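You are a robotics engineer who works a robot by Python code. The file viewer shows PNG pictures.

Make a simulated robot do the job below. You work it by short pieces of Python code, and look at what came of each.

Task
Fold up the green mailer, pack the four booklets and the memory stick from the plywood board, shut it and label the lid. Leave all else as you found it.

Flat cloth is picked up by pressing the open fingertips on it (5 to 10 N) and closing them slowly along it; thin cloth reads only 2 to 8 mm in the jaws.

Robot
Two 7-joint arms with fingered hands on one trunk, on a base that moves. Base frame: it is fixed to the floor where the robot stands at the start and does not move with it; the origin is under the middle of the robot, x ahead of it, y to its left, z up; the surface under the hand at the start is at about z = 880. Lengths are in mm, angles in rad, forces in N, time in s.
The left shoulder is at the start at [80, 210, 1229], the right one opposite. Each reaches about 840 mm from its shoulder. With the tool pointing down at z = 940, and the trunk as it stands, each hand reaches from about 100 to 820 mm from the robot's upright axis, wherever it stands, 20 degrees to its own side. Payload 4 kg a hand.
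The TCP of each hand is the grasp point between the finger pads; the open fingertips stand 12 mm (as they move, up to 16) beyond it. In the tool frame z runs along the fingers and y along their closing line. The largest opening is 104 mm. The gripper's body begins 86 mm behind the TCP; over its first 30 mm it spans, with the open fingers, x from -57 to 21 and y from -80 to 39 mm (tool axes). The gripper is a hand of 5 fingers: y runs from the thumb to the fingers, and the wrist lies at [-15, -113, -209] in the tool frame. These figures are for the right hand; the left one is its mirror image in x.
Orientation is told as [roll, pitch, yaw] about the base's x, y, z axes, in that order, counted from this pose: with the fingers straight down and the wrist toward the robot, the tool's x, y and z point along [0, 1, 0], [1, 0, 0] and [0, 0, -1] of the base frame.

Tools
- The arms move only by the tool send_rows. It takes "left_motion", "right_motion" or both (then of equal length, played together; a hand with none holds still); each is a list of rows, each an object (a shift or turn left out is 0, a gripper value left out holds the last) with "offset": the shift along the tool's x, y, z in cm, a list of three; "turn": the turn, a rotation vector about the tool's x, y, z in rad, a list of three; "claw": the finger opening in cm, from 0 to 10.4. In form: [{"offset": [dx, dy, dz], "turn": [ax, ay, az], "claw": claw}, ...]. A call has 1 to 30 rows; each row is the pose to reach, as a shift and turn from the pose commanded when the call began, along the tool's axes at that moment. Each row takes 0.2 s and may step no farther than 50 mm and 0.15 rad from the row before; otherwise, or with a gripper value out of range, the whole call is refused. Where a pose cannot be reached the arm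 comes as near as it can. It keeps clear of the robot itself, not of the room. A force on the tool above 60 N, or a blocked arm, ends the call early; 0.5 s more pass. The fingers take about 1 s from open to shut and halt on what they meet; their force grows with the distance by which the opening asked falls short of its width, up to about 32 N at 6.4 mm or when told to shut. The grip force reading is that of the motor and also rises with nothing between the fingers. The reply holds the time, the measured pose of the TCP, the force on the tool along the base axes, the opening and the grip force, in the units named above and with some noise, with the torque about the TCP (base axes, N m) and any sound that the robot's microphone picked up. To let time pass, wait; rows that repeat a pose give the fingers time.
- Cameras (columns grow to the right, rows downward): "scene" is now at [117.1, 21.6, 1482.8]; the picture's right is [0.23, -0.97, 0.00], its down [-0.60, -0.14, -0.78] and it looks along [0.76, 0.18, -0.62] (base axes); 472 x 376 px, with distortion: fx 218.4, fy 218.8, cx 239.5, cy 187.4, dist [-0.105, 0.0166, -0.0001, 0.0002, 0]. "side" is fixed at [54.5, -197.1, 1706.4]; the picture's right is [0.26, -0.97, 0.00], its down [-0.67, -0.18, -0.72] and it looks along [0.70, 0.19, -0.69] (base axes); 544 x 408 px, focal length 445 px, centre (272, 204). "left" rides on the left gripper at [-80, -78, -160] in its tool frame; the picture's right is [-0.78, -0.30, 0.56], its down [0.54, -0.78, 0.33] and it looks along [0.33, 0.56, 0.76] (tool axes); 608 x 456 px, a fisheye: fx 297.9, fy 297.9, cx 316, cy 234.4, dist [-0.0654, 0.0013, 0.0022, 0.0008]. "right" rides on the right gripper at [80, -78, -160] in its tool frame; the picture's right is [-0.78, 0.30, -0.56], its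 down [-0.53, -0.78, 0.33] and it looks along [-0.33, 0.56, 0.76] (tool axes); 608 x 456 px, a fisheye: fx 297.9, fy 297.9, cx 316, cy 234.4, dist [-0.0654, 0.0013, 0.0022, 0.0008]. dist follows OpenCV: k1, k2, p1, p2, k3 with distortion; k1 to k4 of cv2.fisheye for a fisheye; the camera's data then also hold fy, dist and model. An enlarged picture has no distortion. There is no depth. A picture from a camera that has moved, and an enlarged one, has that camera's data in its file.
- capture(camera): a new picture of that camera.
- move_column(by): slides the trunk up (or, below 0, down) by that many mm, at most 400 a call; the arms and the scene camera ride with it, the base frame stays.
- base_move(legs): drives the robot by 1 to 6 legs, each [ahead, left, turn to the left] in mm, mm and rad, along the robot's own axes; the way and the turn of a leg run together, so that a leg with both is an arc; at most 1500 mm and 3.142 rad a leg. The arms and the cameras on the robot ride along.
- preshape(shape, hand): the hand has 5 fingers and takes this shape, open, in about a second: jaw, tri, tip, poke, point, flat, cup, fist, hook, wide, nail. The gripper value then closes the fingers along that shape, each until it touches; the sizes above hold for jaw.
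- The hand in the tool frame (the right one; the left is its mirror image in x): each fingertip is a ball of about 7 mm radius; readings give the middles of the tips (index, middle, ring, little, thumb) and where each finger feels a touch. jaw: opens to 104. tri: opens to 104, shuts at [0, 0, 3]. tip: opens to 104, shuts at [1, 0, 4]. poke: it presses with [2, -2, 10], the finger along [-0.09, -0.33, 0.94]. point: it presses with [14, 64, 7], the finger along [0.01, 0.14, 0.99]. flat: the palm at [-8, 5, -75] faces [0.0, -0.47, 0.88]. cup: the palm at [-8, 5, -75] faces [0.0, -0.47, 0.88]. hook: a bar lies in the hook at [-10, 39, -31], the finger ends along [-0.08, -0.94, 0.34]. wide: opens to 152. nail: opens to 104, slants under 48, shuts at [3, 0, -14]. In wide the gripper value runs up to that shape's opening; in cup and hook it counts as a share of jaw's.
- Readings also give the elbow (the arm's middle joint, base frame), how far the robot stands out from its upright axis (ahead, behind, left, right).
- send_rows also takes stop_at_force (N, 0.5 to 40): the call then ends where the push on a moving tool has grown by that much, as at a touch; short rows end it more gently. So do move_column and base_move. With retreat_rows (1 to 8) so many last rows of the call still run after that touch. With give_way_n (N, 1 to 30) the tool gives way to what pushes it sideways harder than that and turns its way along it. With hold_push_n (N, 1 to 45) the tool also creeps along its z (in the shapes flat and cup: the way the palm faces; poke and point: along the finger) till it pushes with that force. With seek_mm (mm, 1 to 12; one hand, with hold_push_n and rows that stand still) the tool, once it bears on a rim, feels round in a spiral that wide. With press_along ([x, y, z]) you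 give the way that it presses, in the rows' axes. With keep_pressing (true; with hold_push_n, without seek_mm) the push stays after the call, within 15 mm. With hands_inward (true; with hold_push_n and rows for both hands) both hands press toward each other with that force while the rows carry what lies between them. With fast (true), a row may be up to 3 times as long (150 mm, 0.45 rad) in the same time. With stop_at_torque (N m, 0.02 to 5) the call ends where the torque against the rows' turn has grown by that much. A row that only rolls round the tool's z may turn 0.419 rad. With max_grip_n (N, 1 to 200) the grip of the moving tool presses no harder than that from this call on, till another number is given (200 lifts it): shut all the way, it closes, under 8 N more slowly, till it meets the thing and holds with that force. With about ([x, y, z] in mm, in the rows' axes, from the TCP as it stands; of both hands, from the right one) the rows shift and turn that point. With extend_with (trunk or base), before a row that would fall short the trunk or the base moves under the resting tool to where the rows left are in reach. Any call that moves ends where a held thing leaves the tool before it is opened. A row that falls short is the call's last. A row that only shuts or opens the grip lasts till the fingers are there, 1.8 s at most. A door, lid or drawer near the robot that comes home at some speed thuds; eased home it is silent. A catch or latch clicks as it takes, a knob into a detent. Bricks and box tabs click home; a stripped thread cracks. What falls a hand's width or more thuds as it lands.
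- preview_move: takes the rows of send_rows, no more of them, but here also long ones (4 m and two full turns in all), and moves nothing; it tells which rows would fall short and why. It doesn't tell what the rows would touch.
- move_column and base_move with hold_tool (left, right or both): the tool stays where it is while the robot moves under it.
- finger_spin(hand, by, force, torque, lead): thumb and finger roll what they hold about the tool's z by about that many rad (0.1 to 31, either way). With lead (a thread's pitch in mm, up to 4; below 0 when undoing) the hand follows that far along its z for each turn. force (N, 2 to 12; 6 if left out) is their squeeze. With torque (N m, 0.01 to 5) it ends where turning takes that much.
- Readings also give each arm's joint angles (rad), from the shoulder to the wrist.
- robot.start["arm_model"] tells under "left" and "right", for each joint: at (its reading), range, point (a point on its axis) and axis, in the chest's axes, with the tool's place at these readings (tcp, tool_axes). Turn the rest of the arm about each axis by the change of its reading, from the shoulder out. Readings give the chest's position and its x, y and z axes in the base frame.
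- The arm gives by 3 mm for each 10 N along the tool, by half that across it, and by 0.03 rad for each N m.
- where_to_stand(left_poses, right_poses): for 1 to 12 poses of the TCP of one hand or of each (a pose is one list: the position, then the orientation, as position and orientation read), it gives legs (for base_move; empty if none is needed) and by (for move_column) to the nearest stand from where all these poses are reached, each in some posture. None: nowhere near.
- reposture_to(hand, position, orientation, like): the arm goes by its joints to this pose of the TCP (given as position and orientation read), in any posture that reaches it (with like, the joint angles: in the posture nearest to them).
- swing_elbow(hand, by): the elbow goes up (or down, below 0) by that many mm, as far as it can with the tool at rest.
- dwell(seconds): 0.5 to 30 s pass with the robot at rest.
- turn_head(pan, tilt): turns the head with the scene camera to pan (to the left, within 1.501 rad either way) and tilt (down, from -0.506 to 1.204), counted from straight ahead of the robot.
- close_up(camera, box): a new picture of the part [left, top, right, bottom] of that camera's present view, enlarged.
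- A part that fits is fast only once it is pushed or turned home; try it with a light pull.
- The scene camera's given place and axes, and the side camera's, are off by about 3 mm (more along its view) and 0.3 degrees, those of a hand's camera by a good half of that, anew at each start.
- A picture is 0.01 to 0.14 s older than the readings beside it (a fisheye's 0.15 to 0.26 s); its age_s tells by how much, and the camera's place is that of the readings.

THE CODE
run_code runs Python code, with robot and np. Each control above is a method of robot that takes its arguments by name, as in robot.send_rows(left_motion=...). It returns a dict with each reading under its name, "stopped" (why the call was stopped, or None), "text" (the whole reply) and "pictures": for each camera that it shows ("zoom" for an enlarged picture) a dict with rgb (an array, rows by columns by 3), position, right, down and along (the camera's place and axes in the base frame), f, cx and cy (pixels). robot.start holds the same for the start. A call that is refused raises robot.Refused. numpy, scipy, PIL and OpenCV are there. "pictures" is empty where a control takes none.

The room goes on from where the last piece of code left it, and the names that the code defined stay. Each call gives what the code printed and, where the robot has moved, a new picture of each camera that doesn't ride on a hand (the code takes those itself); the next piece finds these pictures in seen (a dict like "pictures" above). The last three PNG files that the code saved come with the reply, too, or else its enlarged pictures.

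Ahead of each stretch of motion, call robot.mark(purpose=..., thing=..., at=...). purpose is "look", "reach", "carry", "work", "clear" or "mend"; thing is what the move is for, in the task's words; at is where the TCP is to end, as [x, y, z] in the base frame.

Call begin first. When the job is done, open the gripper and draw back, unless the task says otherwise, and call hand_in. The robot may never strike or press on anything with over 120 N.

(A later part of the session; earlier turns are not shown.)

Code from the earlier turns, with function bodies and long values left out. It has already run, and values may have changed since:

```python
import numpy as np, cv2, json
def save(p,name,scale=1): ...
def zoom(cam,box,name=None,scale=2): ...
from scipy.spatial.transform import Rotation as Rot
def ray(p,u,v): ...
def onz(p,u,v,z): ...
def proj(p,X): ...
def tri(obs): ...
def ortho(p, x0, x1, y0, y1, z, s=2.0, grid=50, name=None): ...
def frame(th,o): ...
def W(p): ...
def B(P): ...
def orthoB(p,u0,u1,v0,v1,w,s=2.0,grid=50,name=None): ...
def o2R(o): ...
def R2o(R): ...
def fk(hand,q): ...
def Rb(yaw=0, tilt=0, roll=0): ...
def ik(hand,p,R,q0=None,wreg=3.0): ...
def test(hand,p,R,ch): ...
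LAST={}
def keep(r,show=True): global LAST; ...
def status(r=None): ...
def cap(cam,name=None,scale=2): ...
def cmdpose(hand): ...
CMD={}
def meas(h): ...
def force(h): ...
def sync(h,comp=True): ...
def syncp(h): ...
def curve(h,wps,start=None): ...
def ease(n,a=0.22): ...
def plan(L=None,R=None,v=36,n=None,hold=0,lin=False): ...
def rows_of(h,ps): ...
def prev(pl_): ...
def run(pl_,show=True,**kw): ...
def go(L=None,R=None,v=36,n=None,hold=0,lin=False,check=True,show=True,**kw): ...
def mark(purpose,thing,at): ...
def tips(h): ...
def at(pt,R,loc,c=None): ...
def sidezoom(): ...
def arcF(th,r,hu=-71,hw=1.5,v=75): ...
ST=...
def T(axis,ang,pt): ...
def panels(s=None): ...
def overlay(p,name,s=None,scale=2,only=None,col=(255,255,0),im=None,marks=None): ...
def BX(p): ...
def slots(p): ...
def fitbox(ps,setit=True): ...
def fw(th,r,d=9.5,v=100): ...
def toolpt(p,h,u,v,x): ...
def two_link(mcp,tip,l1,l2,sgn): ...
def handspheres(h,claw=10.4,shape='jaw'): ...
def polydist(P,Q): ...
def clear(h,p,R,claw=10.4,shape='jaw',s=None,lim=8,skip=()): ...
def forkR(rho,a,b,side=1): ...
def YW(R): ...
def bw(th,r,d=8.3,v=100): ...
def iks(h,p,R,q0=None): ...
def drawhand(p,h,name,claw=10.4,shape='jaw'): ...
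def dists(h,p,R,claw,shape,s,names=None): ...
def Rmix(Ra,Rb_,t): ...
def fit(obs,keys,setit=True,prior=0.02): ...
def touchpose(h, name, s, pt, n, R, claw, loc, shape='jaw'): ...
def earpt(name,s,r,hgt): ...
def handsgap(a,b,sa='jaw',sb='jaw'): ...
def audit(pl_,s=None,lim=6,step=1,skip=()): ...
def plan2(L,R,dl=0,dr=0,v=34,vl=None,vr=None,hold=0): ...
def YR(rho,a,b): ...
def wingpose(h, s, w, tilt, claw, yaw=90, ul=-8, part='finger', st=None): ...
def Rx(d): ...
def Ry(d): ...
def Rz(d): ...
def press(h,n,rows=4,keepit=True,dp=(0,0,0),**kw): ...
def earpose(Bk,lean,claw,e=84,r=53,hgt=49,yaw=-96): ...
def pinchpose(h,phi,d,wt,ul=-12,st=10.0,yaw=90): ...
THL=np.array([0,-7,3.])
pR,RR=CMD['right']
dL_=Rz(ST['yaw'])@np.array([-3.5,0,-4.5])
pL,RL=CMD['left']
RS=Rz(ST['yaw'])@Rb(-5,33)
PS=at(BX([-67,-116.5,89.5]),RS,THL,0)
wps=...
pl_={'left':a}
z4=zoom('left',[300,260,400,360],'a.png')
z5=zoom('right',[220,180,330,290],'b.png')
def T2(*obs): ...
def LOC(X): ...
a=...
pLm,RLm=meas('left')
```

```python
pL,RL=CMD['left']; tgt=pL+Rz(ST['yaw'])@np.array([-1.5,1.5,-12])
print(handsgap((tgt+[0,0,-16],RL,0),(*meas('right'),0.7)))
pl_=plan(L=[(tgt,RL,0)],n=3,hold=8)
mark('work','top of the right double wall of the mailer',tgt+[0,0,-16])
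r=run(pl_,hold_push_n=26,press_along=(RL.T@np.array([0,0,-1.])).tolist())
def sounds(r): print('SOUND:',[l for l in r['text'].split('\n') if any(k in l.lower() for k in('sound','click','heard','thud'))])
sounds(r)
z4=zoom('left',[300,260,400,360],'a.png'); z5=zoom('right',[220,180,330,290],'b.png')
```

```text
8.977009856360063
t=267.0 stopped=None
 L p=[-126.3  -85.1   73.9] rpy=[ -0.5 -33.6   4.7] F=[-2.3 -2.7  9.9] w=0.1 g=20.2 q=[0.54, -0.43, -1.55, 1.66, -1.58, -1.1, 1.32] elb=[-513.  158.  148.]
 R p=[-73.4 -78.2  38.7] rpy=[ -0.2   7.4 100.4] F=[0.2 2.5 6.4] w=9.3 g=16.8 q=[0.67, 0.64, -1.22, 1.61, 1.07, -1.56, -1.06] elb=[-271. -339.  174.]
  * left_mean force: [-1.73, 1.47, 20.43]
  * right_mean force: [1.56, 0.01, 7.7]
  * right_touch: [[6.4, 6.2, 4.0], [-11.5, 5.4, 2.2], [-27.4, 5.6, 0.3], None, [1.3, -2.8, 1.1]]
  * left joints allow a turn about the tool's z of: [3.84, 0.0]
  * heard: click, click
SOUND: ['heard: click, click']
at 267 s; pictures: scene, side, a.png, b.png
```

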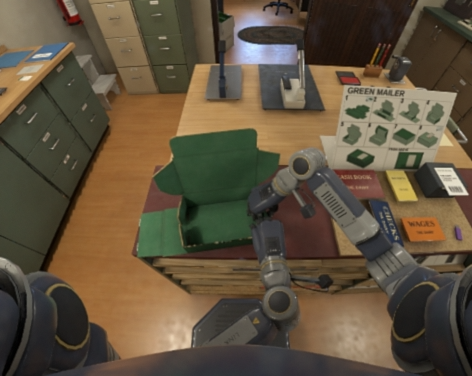

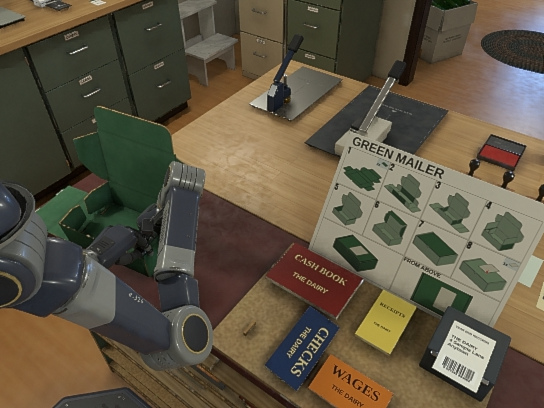

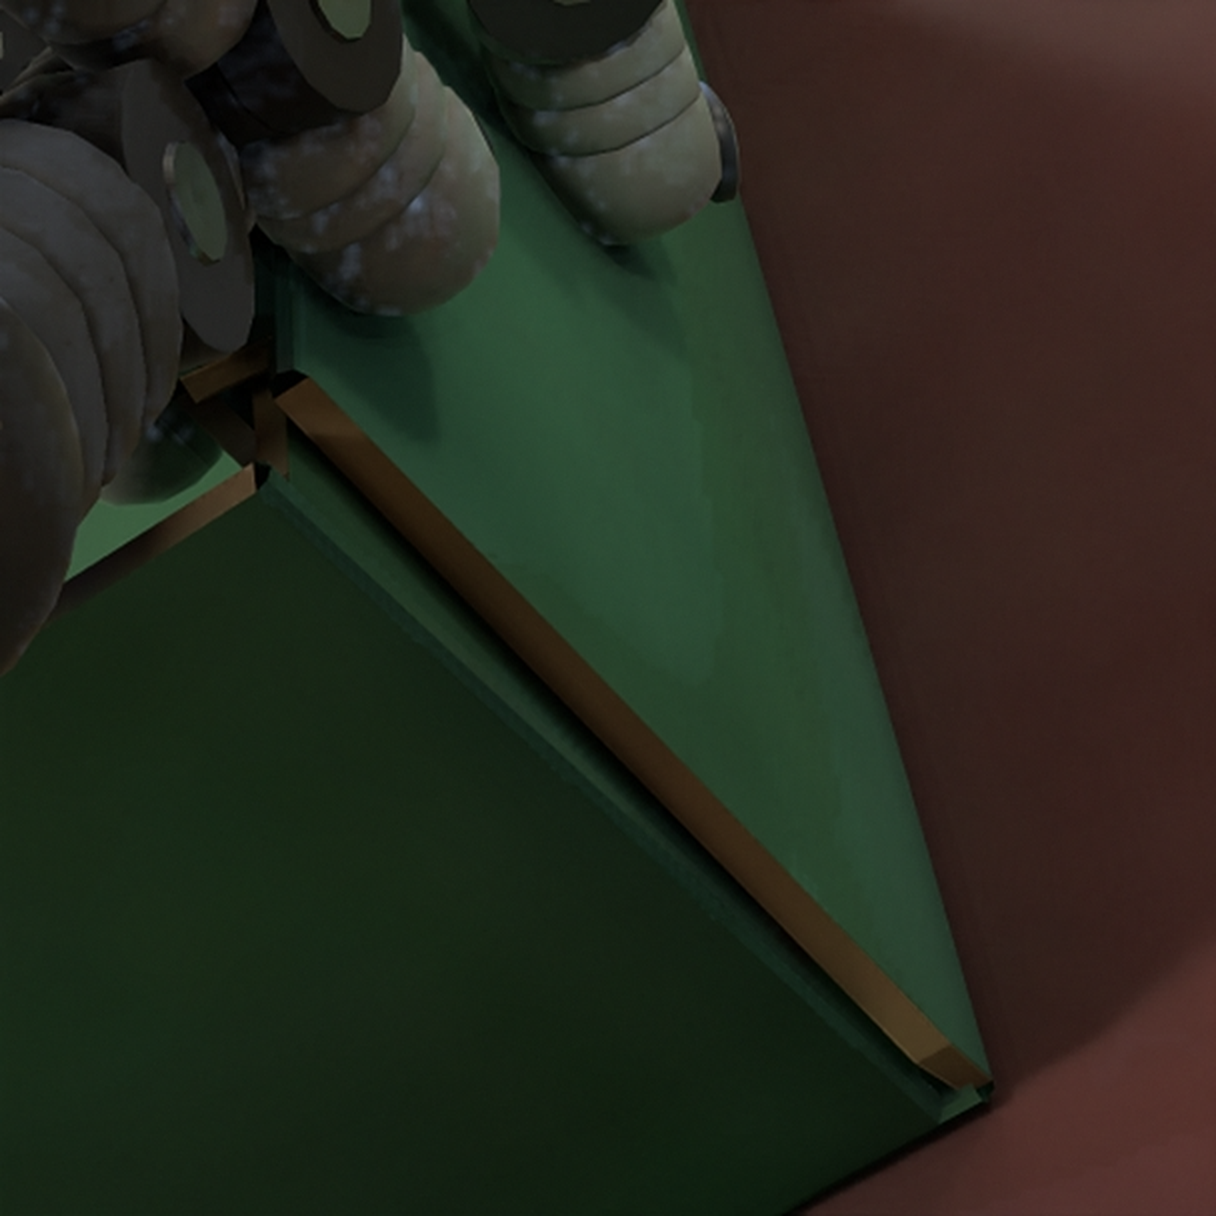

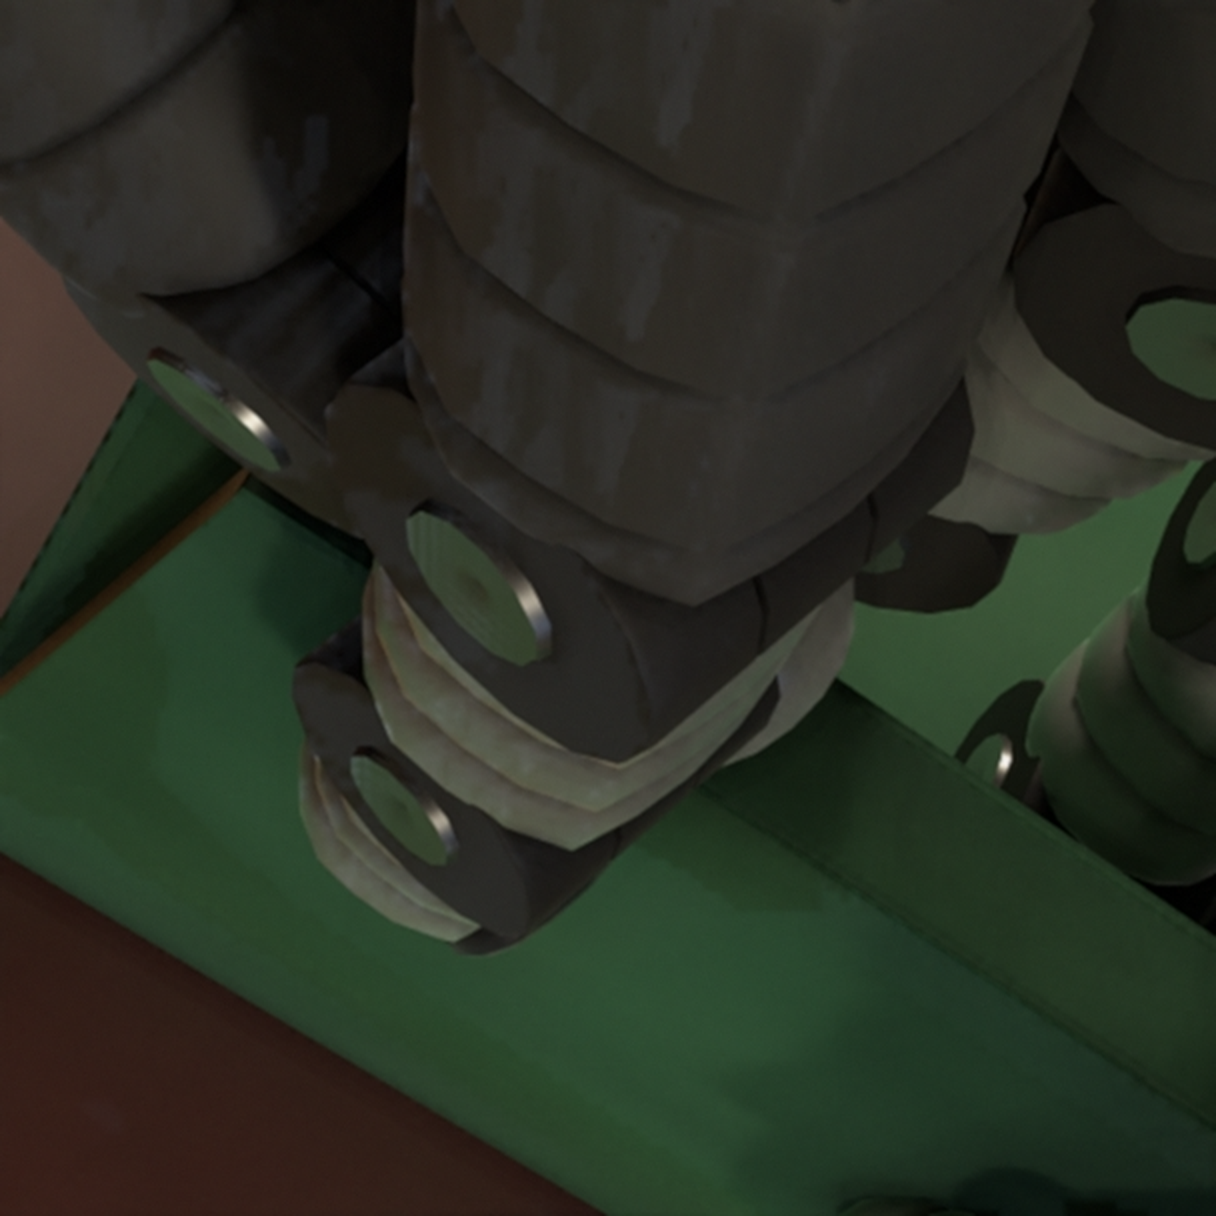

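```python
ST.update(sR=90,pR=90,iR=90,F=85,Bk=86,lid=-2,eBL=78,eFL=81)
pL,RL=meas('left'); RL=RS
pR,RR=meas('right')
S3={'u':ST['u']+6,'v':ST['v']-55,'yaw':8.0}
def BX2(p,S): return Rz(S['yaw'])@np.array(p,float)+[S['u'],S['v'],0]
pR2=BX2(LOC(pR),S3)+[0,0,0.8]; RR2=Rz(S3['yaw']+0.3)@Rb(90,-3)
WL=wingpose('left',178,42,38,1.2,yaw=86,ul=-22,st=S3)
print(pR2,WL[0])
Lw=[(pL+[-4,0,30],RL,0.2),(np.array([-150,0,122.]),Rz(8)@Rb(-22,33),0.8),(np.array([-140,150,118.]),Rz(8)@Rb(-55,35),1.2),(np.array([-134,265,78.]),Rz(8)@Rb(-78,37),1.2),WL]
pl_=plan2(Lw,[(pR2,RR2,0)],dr=6,vl=36,vr=9,hold=0)
print(len(pl_['left']))
for i in range(0,len(pl_['left'])):
    t=np.clip((pl_['right'][i][0][1]-pR[1])/(pR2[1]-pR[1]),0,1); s={k:ST[k]*(1-t)+S3[k]*t for k in S3}
    c=clear('left',*pl_['left'][i],s=s,lim=10)
    if c: print(i,np.round(pl_['left'][i][0]),c)
prev(pl_)
```

```text
[ -71.  -133.3   39.5] [-138.9  293.    37.1]
18
0 [-125.  -84.   80.] t2:iR=-9 tT:iR=-8 t2:eFR=-6 tT:eFR=-6 t2:F=-5 t2:sR=-4 tT:sR=-4 iT:sR=-3 i3:sR=-2
1 [-128.  -85.   97.] t2:iR=5 tT:iR=6 t2:sR=6 tT:sR=6 t2:F=9 tT:F=9 t2:eFR=10 tT:eFR=10
preview: every row is in reach
at 267 s; pictures: scene, side
```

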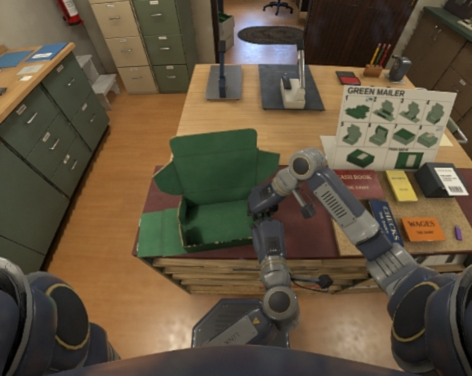

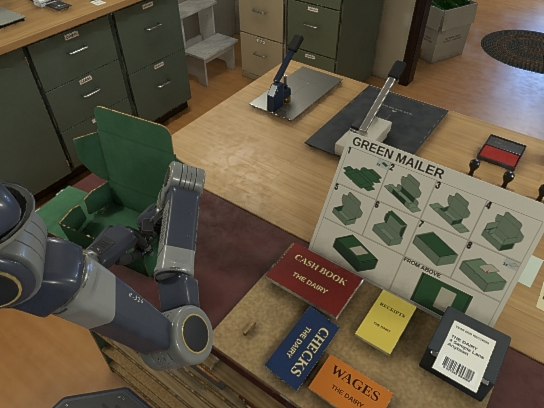

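```python
mark('reach','left side wall of the mailer',WL[0])
r=run(pl_,max_grip_n=200); sounds(r)
ST.update(S3)
z=zoom('side',[40,90,300,350],'a.png'); overlay(z,'a.png'); pl=cap('left','b.png'); overlay(pl,'b.png'); zs=zoom('scene',[150,150,330,285],'c.png')
```

```text
t=273.7 stopped=None
 L p=[-143.1  291.    38. ] rpy=[ -0.1 -38.1 -77.6] F=[ 0.1 -0.7  0.4] w=7.1 g=0.2 q=[-1.42, -0.78, 1.52, 1.2, 2.09, -1.66, -1.9] elb=[-448.  409.  207.]
 R p=[ -71.9 -133.5   40.8] rpy=[ 0.2  3.  98.4] F=[-0.3 -0.4 -1.3] w=7.1 g=32.5 q=[0.88, 0.6, -1.19, 1.61, 1.14, -1.64, -1.23] elb=[-304. -355.  166.]
  * right_touch: [[5.3, 7.9, 3.8], [-11.2, 5.9, 2.3], [-25.3, 2.7, 0.0], None, [0.8, -1.9, 1.7]]
  * left joints allow a turn about the tool's z of: [1.396, -4.363]
  * right joints allow a turn about the tool's z of: [3.665, -2.443]
SOUND: []
at 274 s; pictures: scene, side, a.png, b.png, c.png
```

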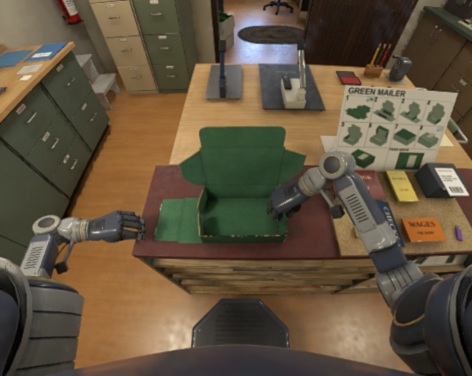

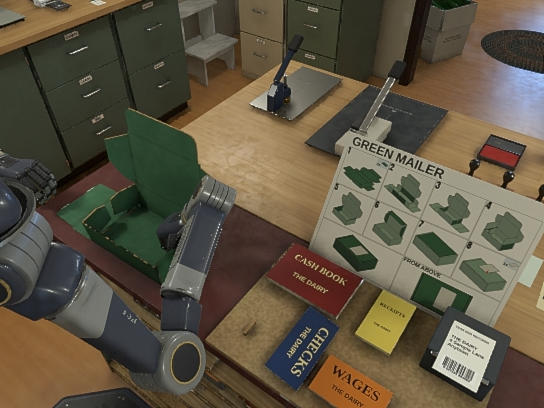

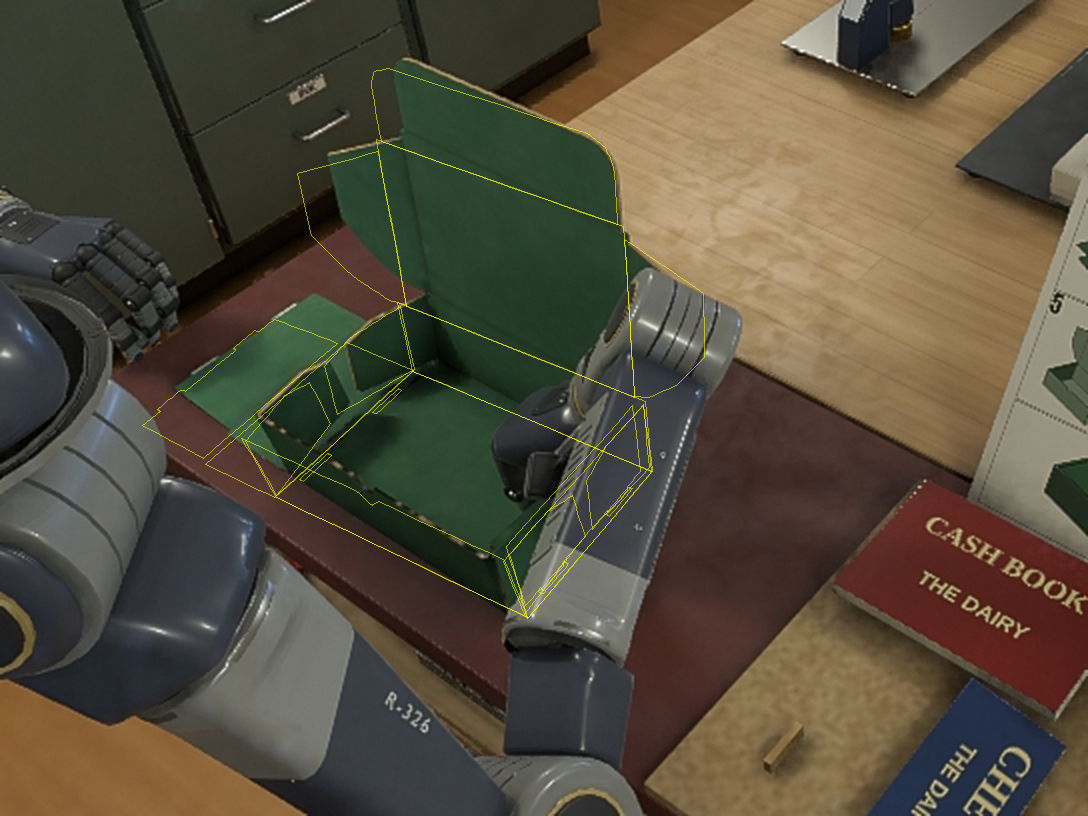

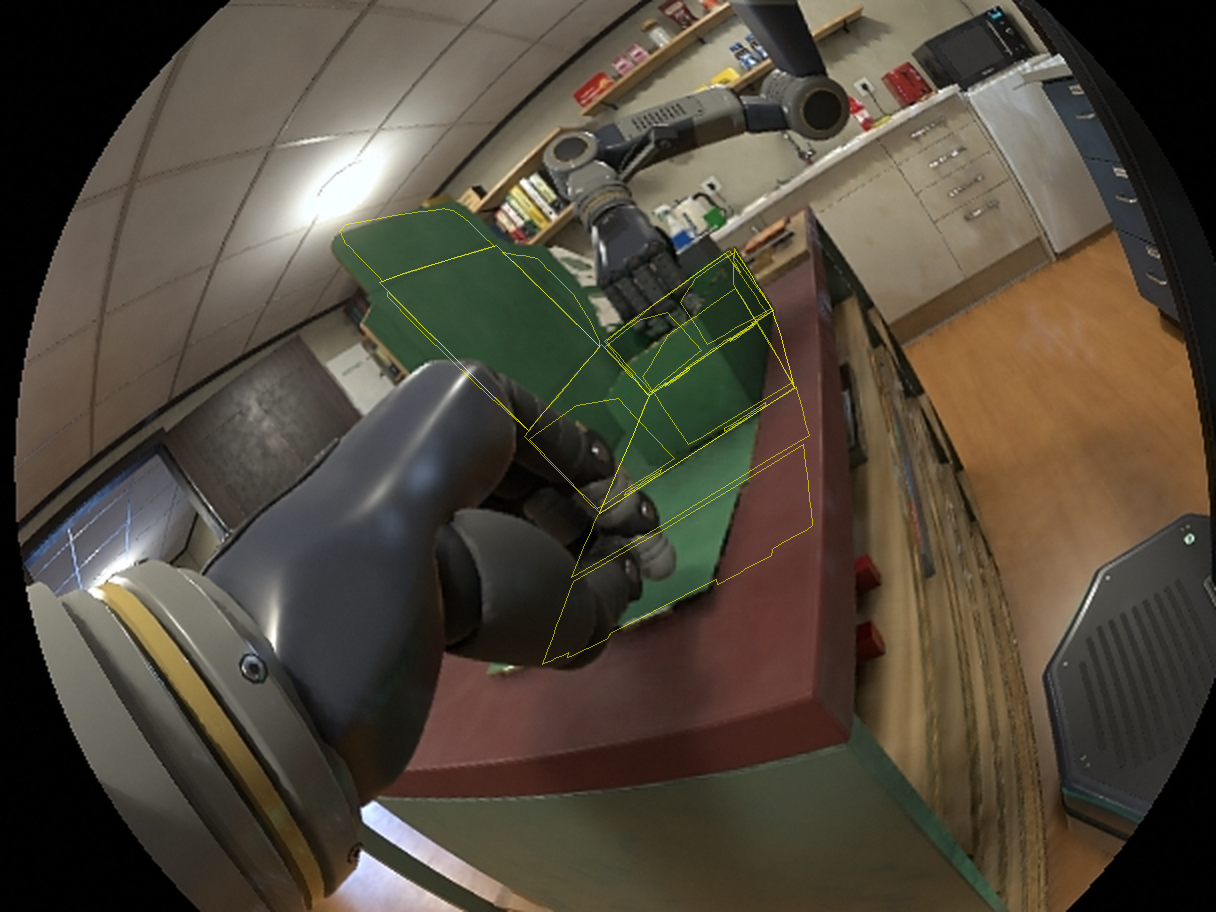

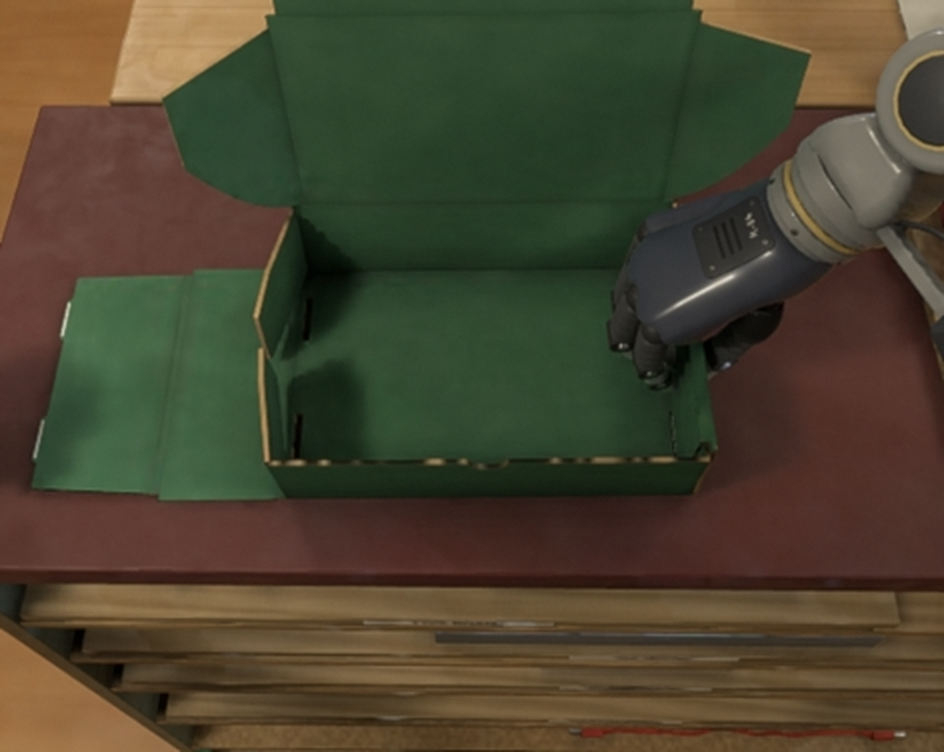

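```python
ST.update(u=-56,v=-12,yaw=1)
obs=[(zs,'iL',1,32,489),(zs,'iL',10,78,277),(zs,'sL',1,158,499),(zs,'sL',2,195,270),(zs,'F',5,267,461),(zs,'F',1,713,458),(zs,'F',0,697,493),(zs,'F',6,284,497),(zs,'B',2,290,206),(zs,'B',1,677,203),(zs,'lid',2,266,15),(zs,'lid',1,701,10),(z,'iL',1,176,387),(z,'iL',10,315,293),(z,'F',5,258,413),(z,'lid',2,398,137),(z,'B',2,424,293),(pl,'iL',1,717,585),(pl,'iL',10,487,673),(pl,'F',6,760,402),(zs,'eBL',2,256,320),(zs,'eFL',2,261,350),(zs,'dL',4,163,99),(zs,'dR',4,811,53)]
fit(obs,['u','v','yaw','F','Bk','lid','eBL','eFL','dL','dR'])
overlay(zs,'c.png')
print(LOC(meas('right')[0]))
```

```text
{'u': -60.5, 'v': -13.2, 'yaw': 1.2, 'F': 84.3, 'Bk': 87.2, 'lid': -1.9, 'eBL': 75.0, 'eFL': 79.7, 'dL': 21.0, 'dR': -3.6} err [2.5 4.4 2.5 2.1 1.9 2.4 7.  1.  1.2 2.7 4.8 5.2 4.2 4.6 1.9 8.7 5.1 0.9 3.9 7.6 2.1 0.3 0.2 5.5]
[ -13.9 -120.1   40.8]
at 274 s; pictures: c.png
```

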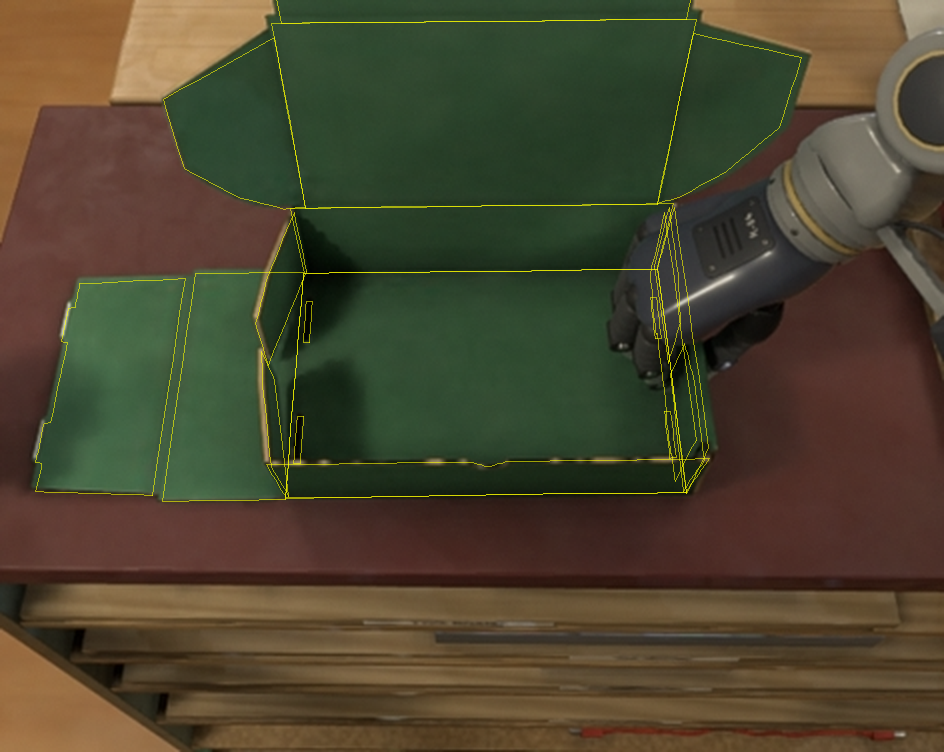

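```python
pR,RR=CMD['right']; pR0,RR0=pR.copy(),RR.copy()
ax=Rz(ST['yaw'])@np.array([1,0,0.]); piv=BX([0,-123,0])
def rollR(d): Q=Rot.from_rotvec(ax*np.radians(d)).as_matrix(); return (piv+Q@(pR0-piv),Q@RR0,0)
ps=[rollR(0)]*2+[rollR(17*t) for t in ease(7)]+[rollR(17)]
print(ps[-1][0]); pl_={'right':ps}
if prev(pl_):
    mark('work','mailer (tip it to lift the left wing)',ps[-1][0])
    r=run(pl_,hold_push_n=12,press_along=(RR.T@np.array([0,0,-1.])).tolist()); sounds(r)
    z=zoom('side',[40,90,300,350],'a.png'); pl=cap('left','b.png')
```

```text
[ -70.8 -145.    38.7]
preview: every row is in reach
t=276.2 stopped=None
 L p=[-141.9  291.4   38.1] rpy=[ -0.2 -38.2 -77.7] F=[0.2 0.6 0.2] w=7.1 g=0.1 q=[-1.42, -0.78, 1.52, 1.2, 2.09, -1.66, -1.9] elb=[-448.  410.  208.]
 R p=[ -71.2 -142.3   36.9] rpy=[ -2.6 -14.4  98.8] F=[ 0.3  2.4 14.3] w=7.6 g=32.2 q=[1.01, 0.51, -1.1, 1.48, 1.35, -1.65, -1.52] elb=[-336. -343.  152.]
  * right_touch: [[5.7, 8.7, 4.3], [-11.1, 7.6, 2.8], [-26.8, 5.3, 0.1], None, [-0.4, -1.5, 1.4]]
  * right joints allow a turn about the tool's z of: [3.316, -2.094]
SOUND: []
at 276 s; pictures: scene, side, a.png, b.png
```

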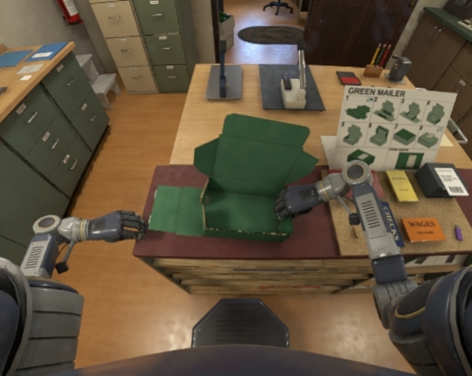

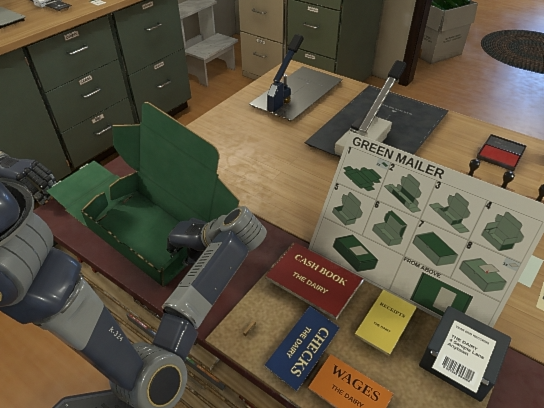

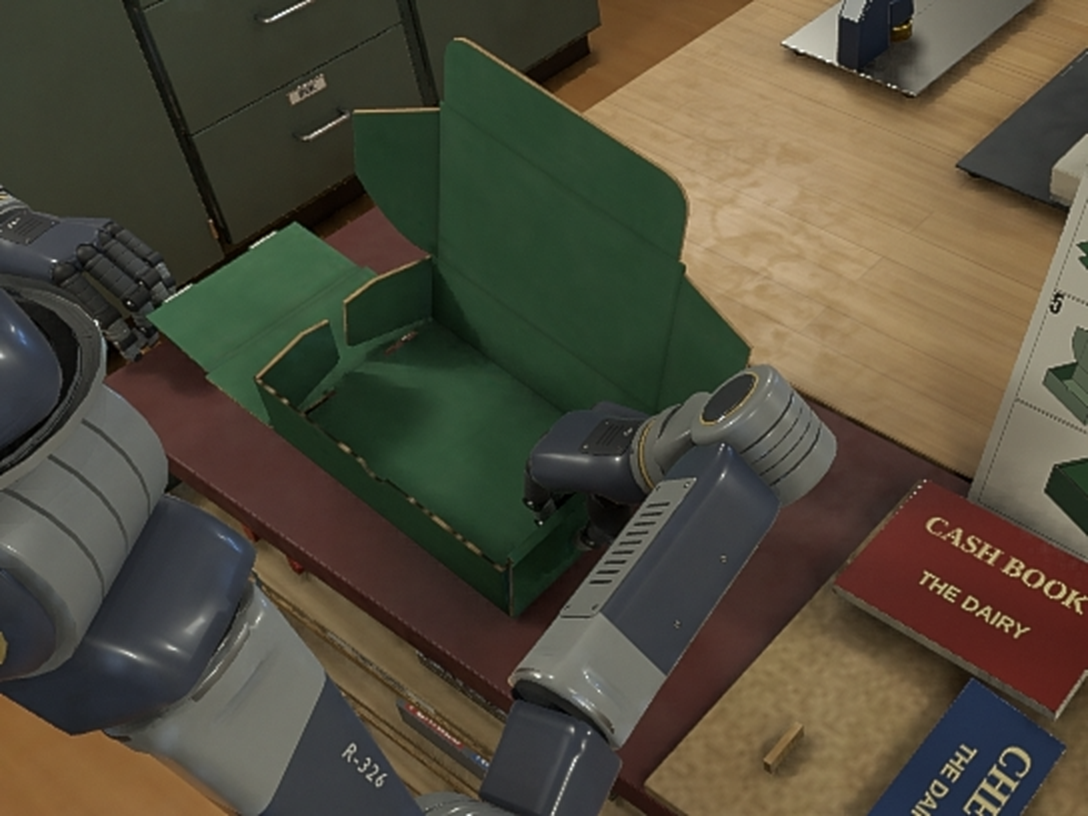

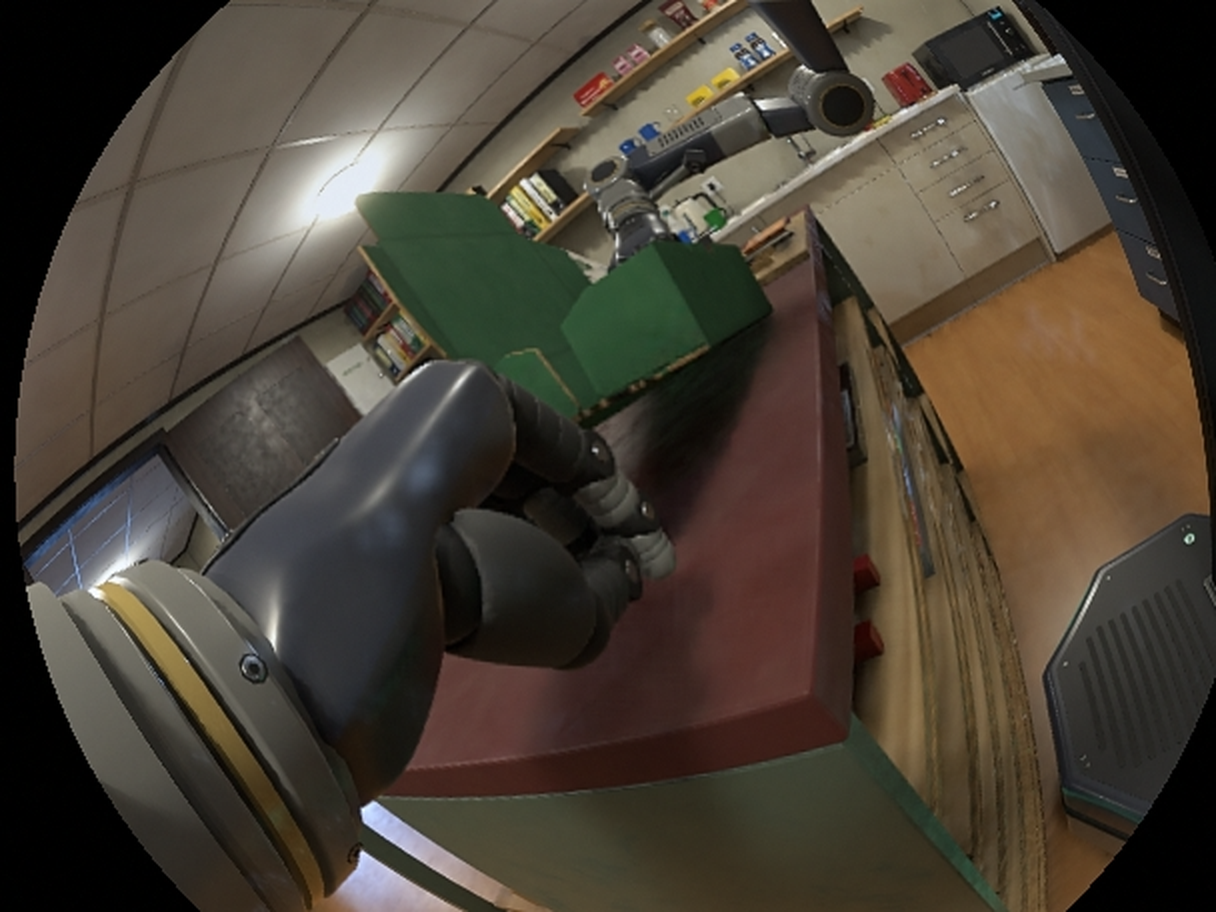

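```python
FLAT={k:ST[k] for k in ('u','v','yaw')}
ST.update(roll=13,w=27,v=-17)
obs=[(z,'iL',1,146,316),(z,'iL',10,297,221),(z,'sL',1,206,377),(z,'sL',2,374,270),(z,'F',5,256,376),(z,'F',0,513,617),(z,'F',1,508,566),(z,'lid',2,440,100),(z,'lid',1,684,263),(z,'B',2,429,256),(pl,'F',5,654,245),(pl,'F',6,710,347),(pl,'F',0,773,310),(pl,'F',1,737,246),(pl,'eFL',2,561,325)]
fit(obs,['u','v','w','yaw','roll','sL','F','Bk'])
overlay(z,'a.png')
PP=panels(); print(np.round(PP['iL'][[0,1,3,8,10]]),np.round(PP['base']))
for s in (150,135,120,105,90):
    P=wingpose('left',s,32,40,0.8,yaw=88,ul=-18,st=FLAT); print(s,np.round(P[0]),clear('left',*P,lim=15))
```

```text
{'u': -62.2, 'v': -14.3, 'w': 25.1, 'yaw': 1.4, 'roll': 11.5, 'sL': 3.2, 'F': 85.2, 'Bk': 86.9} err [1.5 0.4 2.1 4.6 0.5 2.2 1.7 2.3 1.  2.7 2.9 1.8 0.8 0.3 3.8]
[[-143.  181.   71.]
 [-142.  249.   89.]
 [-123.  254.   90.]
 [ -15.  256.   90.]
 [   4.  253.   89.]] [[-138. -135.    2.]
 [  20. -131.    2.]
 [  14.  107.   51.]
 [-144.  103.   51.]]
150 [-85. 269.  28.] m1:iL=6 m2:iL=7 r1:iL=8 r2:iL=9 t2:table=10 tT:table=11 i1:iL=12 i2:iL=12
135 [-84. 254.  28.] m1:iL=-3 r1:iL=0 i1:iL=0 r2:iL=1 m2:iL=2 l1:iL=3 l2:iL=4 i2:iL=7 t2:table=10
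120 [-84. 239.  28.] m1:iL=-10 r1:iL=-10 l1:iL=-6 i1:iL=-6 r2:iL=-3 l2:iL=-2 m2:iL=-2 i2:iL=3 palm:iL=7
105 [-84. 224.  28.] i1:iL=-10 l1:iL=-8 r1:iL=-8 r2:iL=-7 m1:iL=-7 l2:iL=-6 m2:iL=-6 palm:iL=-3 i2:iL=-1
90 [-83. 209.  28.] m1:iL=-10 l1:iL=-9 m2:iL=-9 l2:iL=-9 r1:iL=-9 r2:iL=-8 i1:iL=-7 i2:iL=-5 palm:iL=-4
at 276 s; pictures: a.png
```

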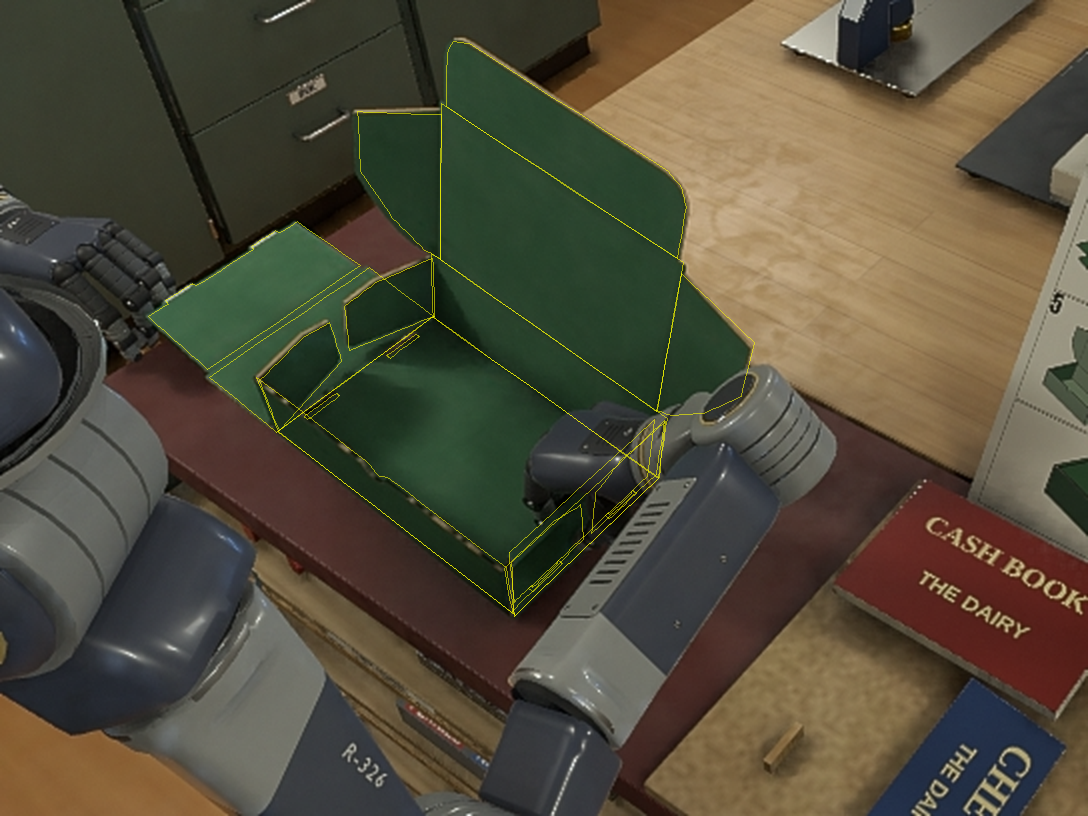

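```python
pR0,RR0=CMD['right']; pR0=pR0.copy(); RR0=RR0.copy(); piv=BX([0,-123,0])*[1,1,0]+[0,0,-4.3]; piv[1]=-136
Lw=[wingpose('left',166,33,40,1.2,yaw=86,ul=-22,st=FLAT),wingpose('left',128,33,40,1.2,yaw=89,ul=-18,st=FLAT),wingpose('left',88,35,40,1.2,yaw=90,ul=-16,st=FLAT)]
a=plan(L=Lw,n=11)['left']
b=[rollR(5*t) for t in ease(3)]+[rollR(5)]*7+[rollR(5-11*t) for t in ease(4)]
a+=[a[-1]]*(len(b)-len(a))
pl_={'left':a,'right':b}; print([np.round(x[0][:2]).tolist() for x in a])
if prev(pl_):
    mark('reach','left side wall of the mailer',Lw[-1][0])
    r=run(pl_); sounds(r)
    z=zoom('side',[40,90,300,350],'a.png'); pl=cap('left','b.png'); p=cap('right','c.png')
```

```text
[[-132.0, 293.0], [-118.0, 292.0], [-103.0, 291.0], [-92.0, 288.0], [-88.0, 283.0], [-86.0, 269.0], [-84.0, 252.0], [-83.0, 238.0], [-82.0, 223.0], [-81.0, 214.0], [-81.0, 208.0], [-81.0, 208.0], [-81.0, 208.0], [-81.0, 208.0]]
preview: every row is in reach
t=279.5 stopped=None
 L p=[-83.4 204.9  28.8] rpy=[ -0.1 -40.4 -88.7] F=[-0.3  0.8 -0.7] w=8.0 g=0.0 q=[-1.84, -0.77, 1.59, 1.07, 2.16, -1.58, -1.92] elb=[-361.  410.  205.]
 R p=[ -71.  -141.7   37.3] rpy=[-1.4 -8.4 98.3] F=[-2.5 -4.9 12.6] w=7.7 g=31.7 q=[0.97, 0.53, -1.12, 1.52, 1.27, -1.65, -1.43] elb=[-329. -345.  157.]
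  * left_touch: [None, [10.3, 39.2, -82.9], None, None, None]
  * right_touch: [[5.7, 6.9, 4.3], [-11.4, 5.4, 2.3], [-27.5, 3.0, -0.3], None, [0.5, -3.5, 1.2]]
  * left joints allow a turn about the tool's z of: [0.0, -1.571]
  * right joints allow a turn about the tool's z of: [3.491, -2.269]
SOUND: []
at 280 s; pictures: scene, side, a.png, b.png, c.png
```

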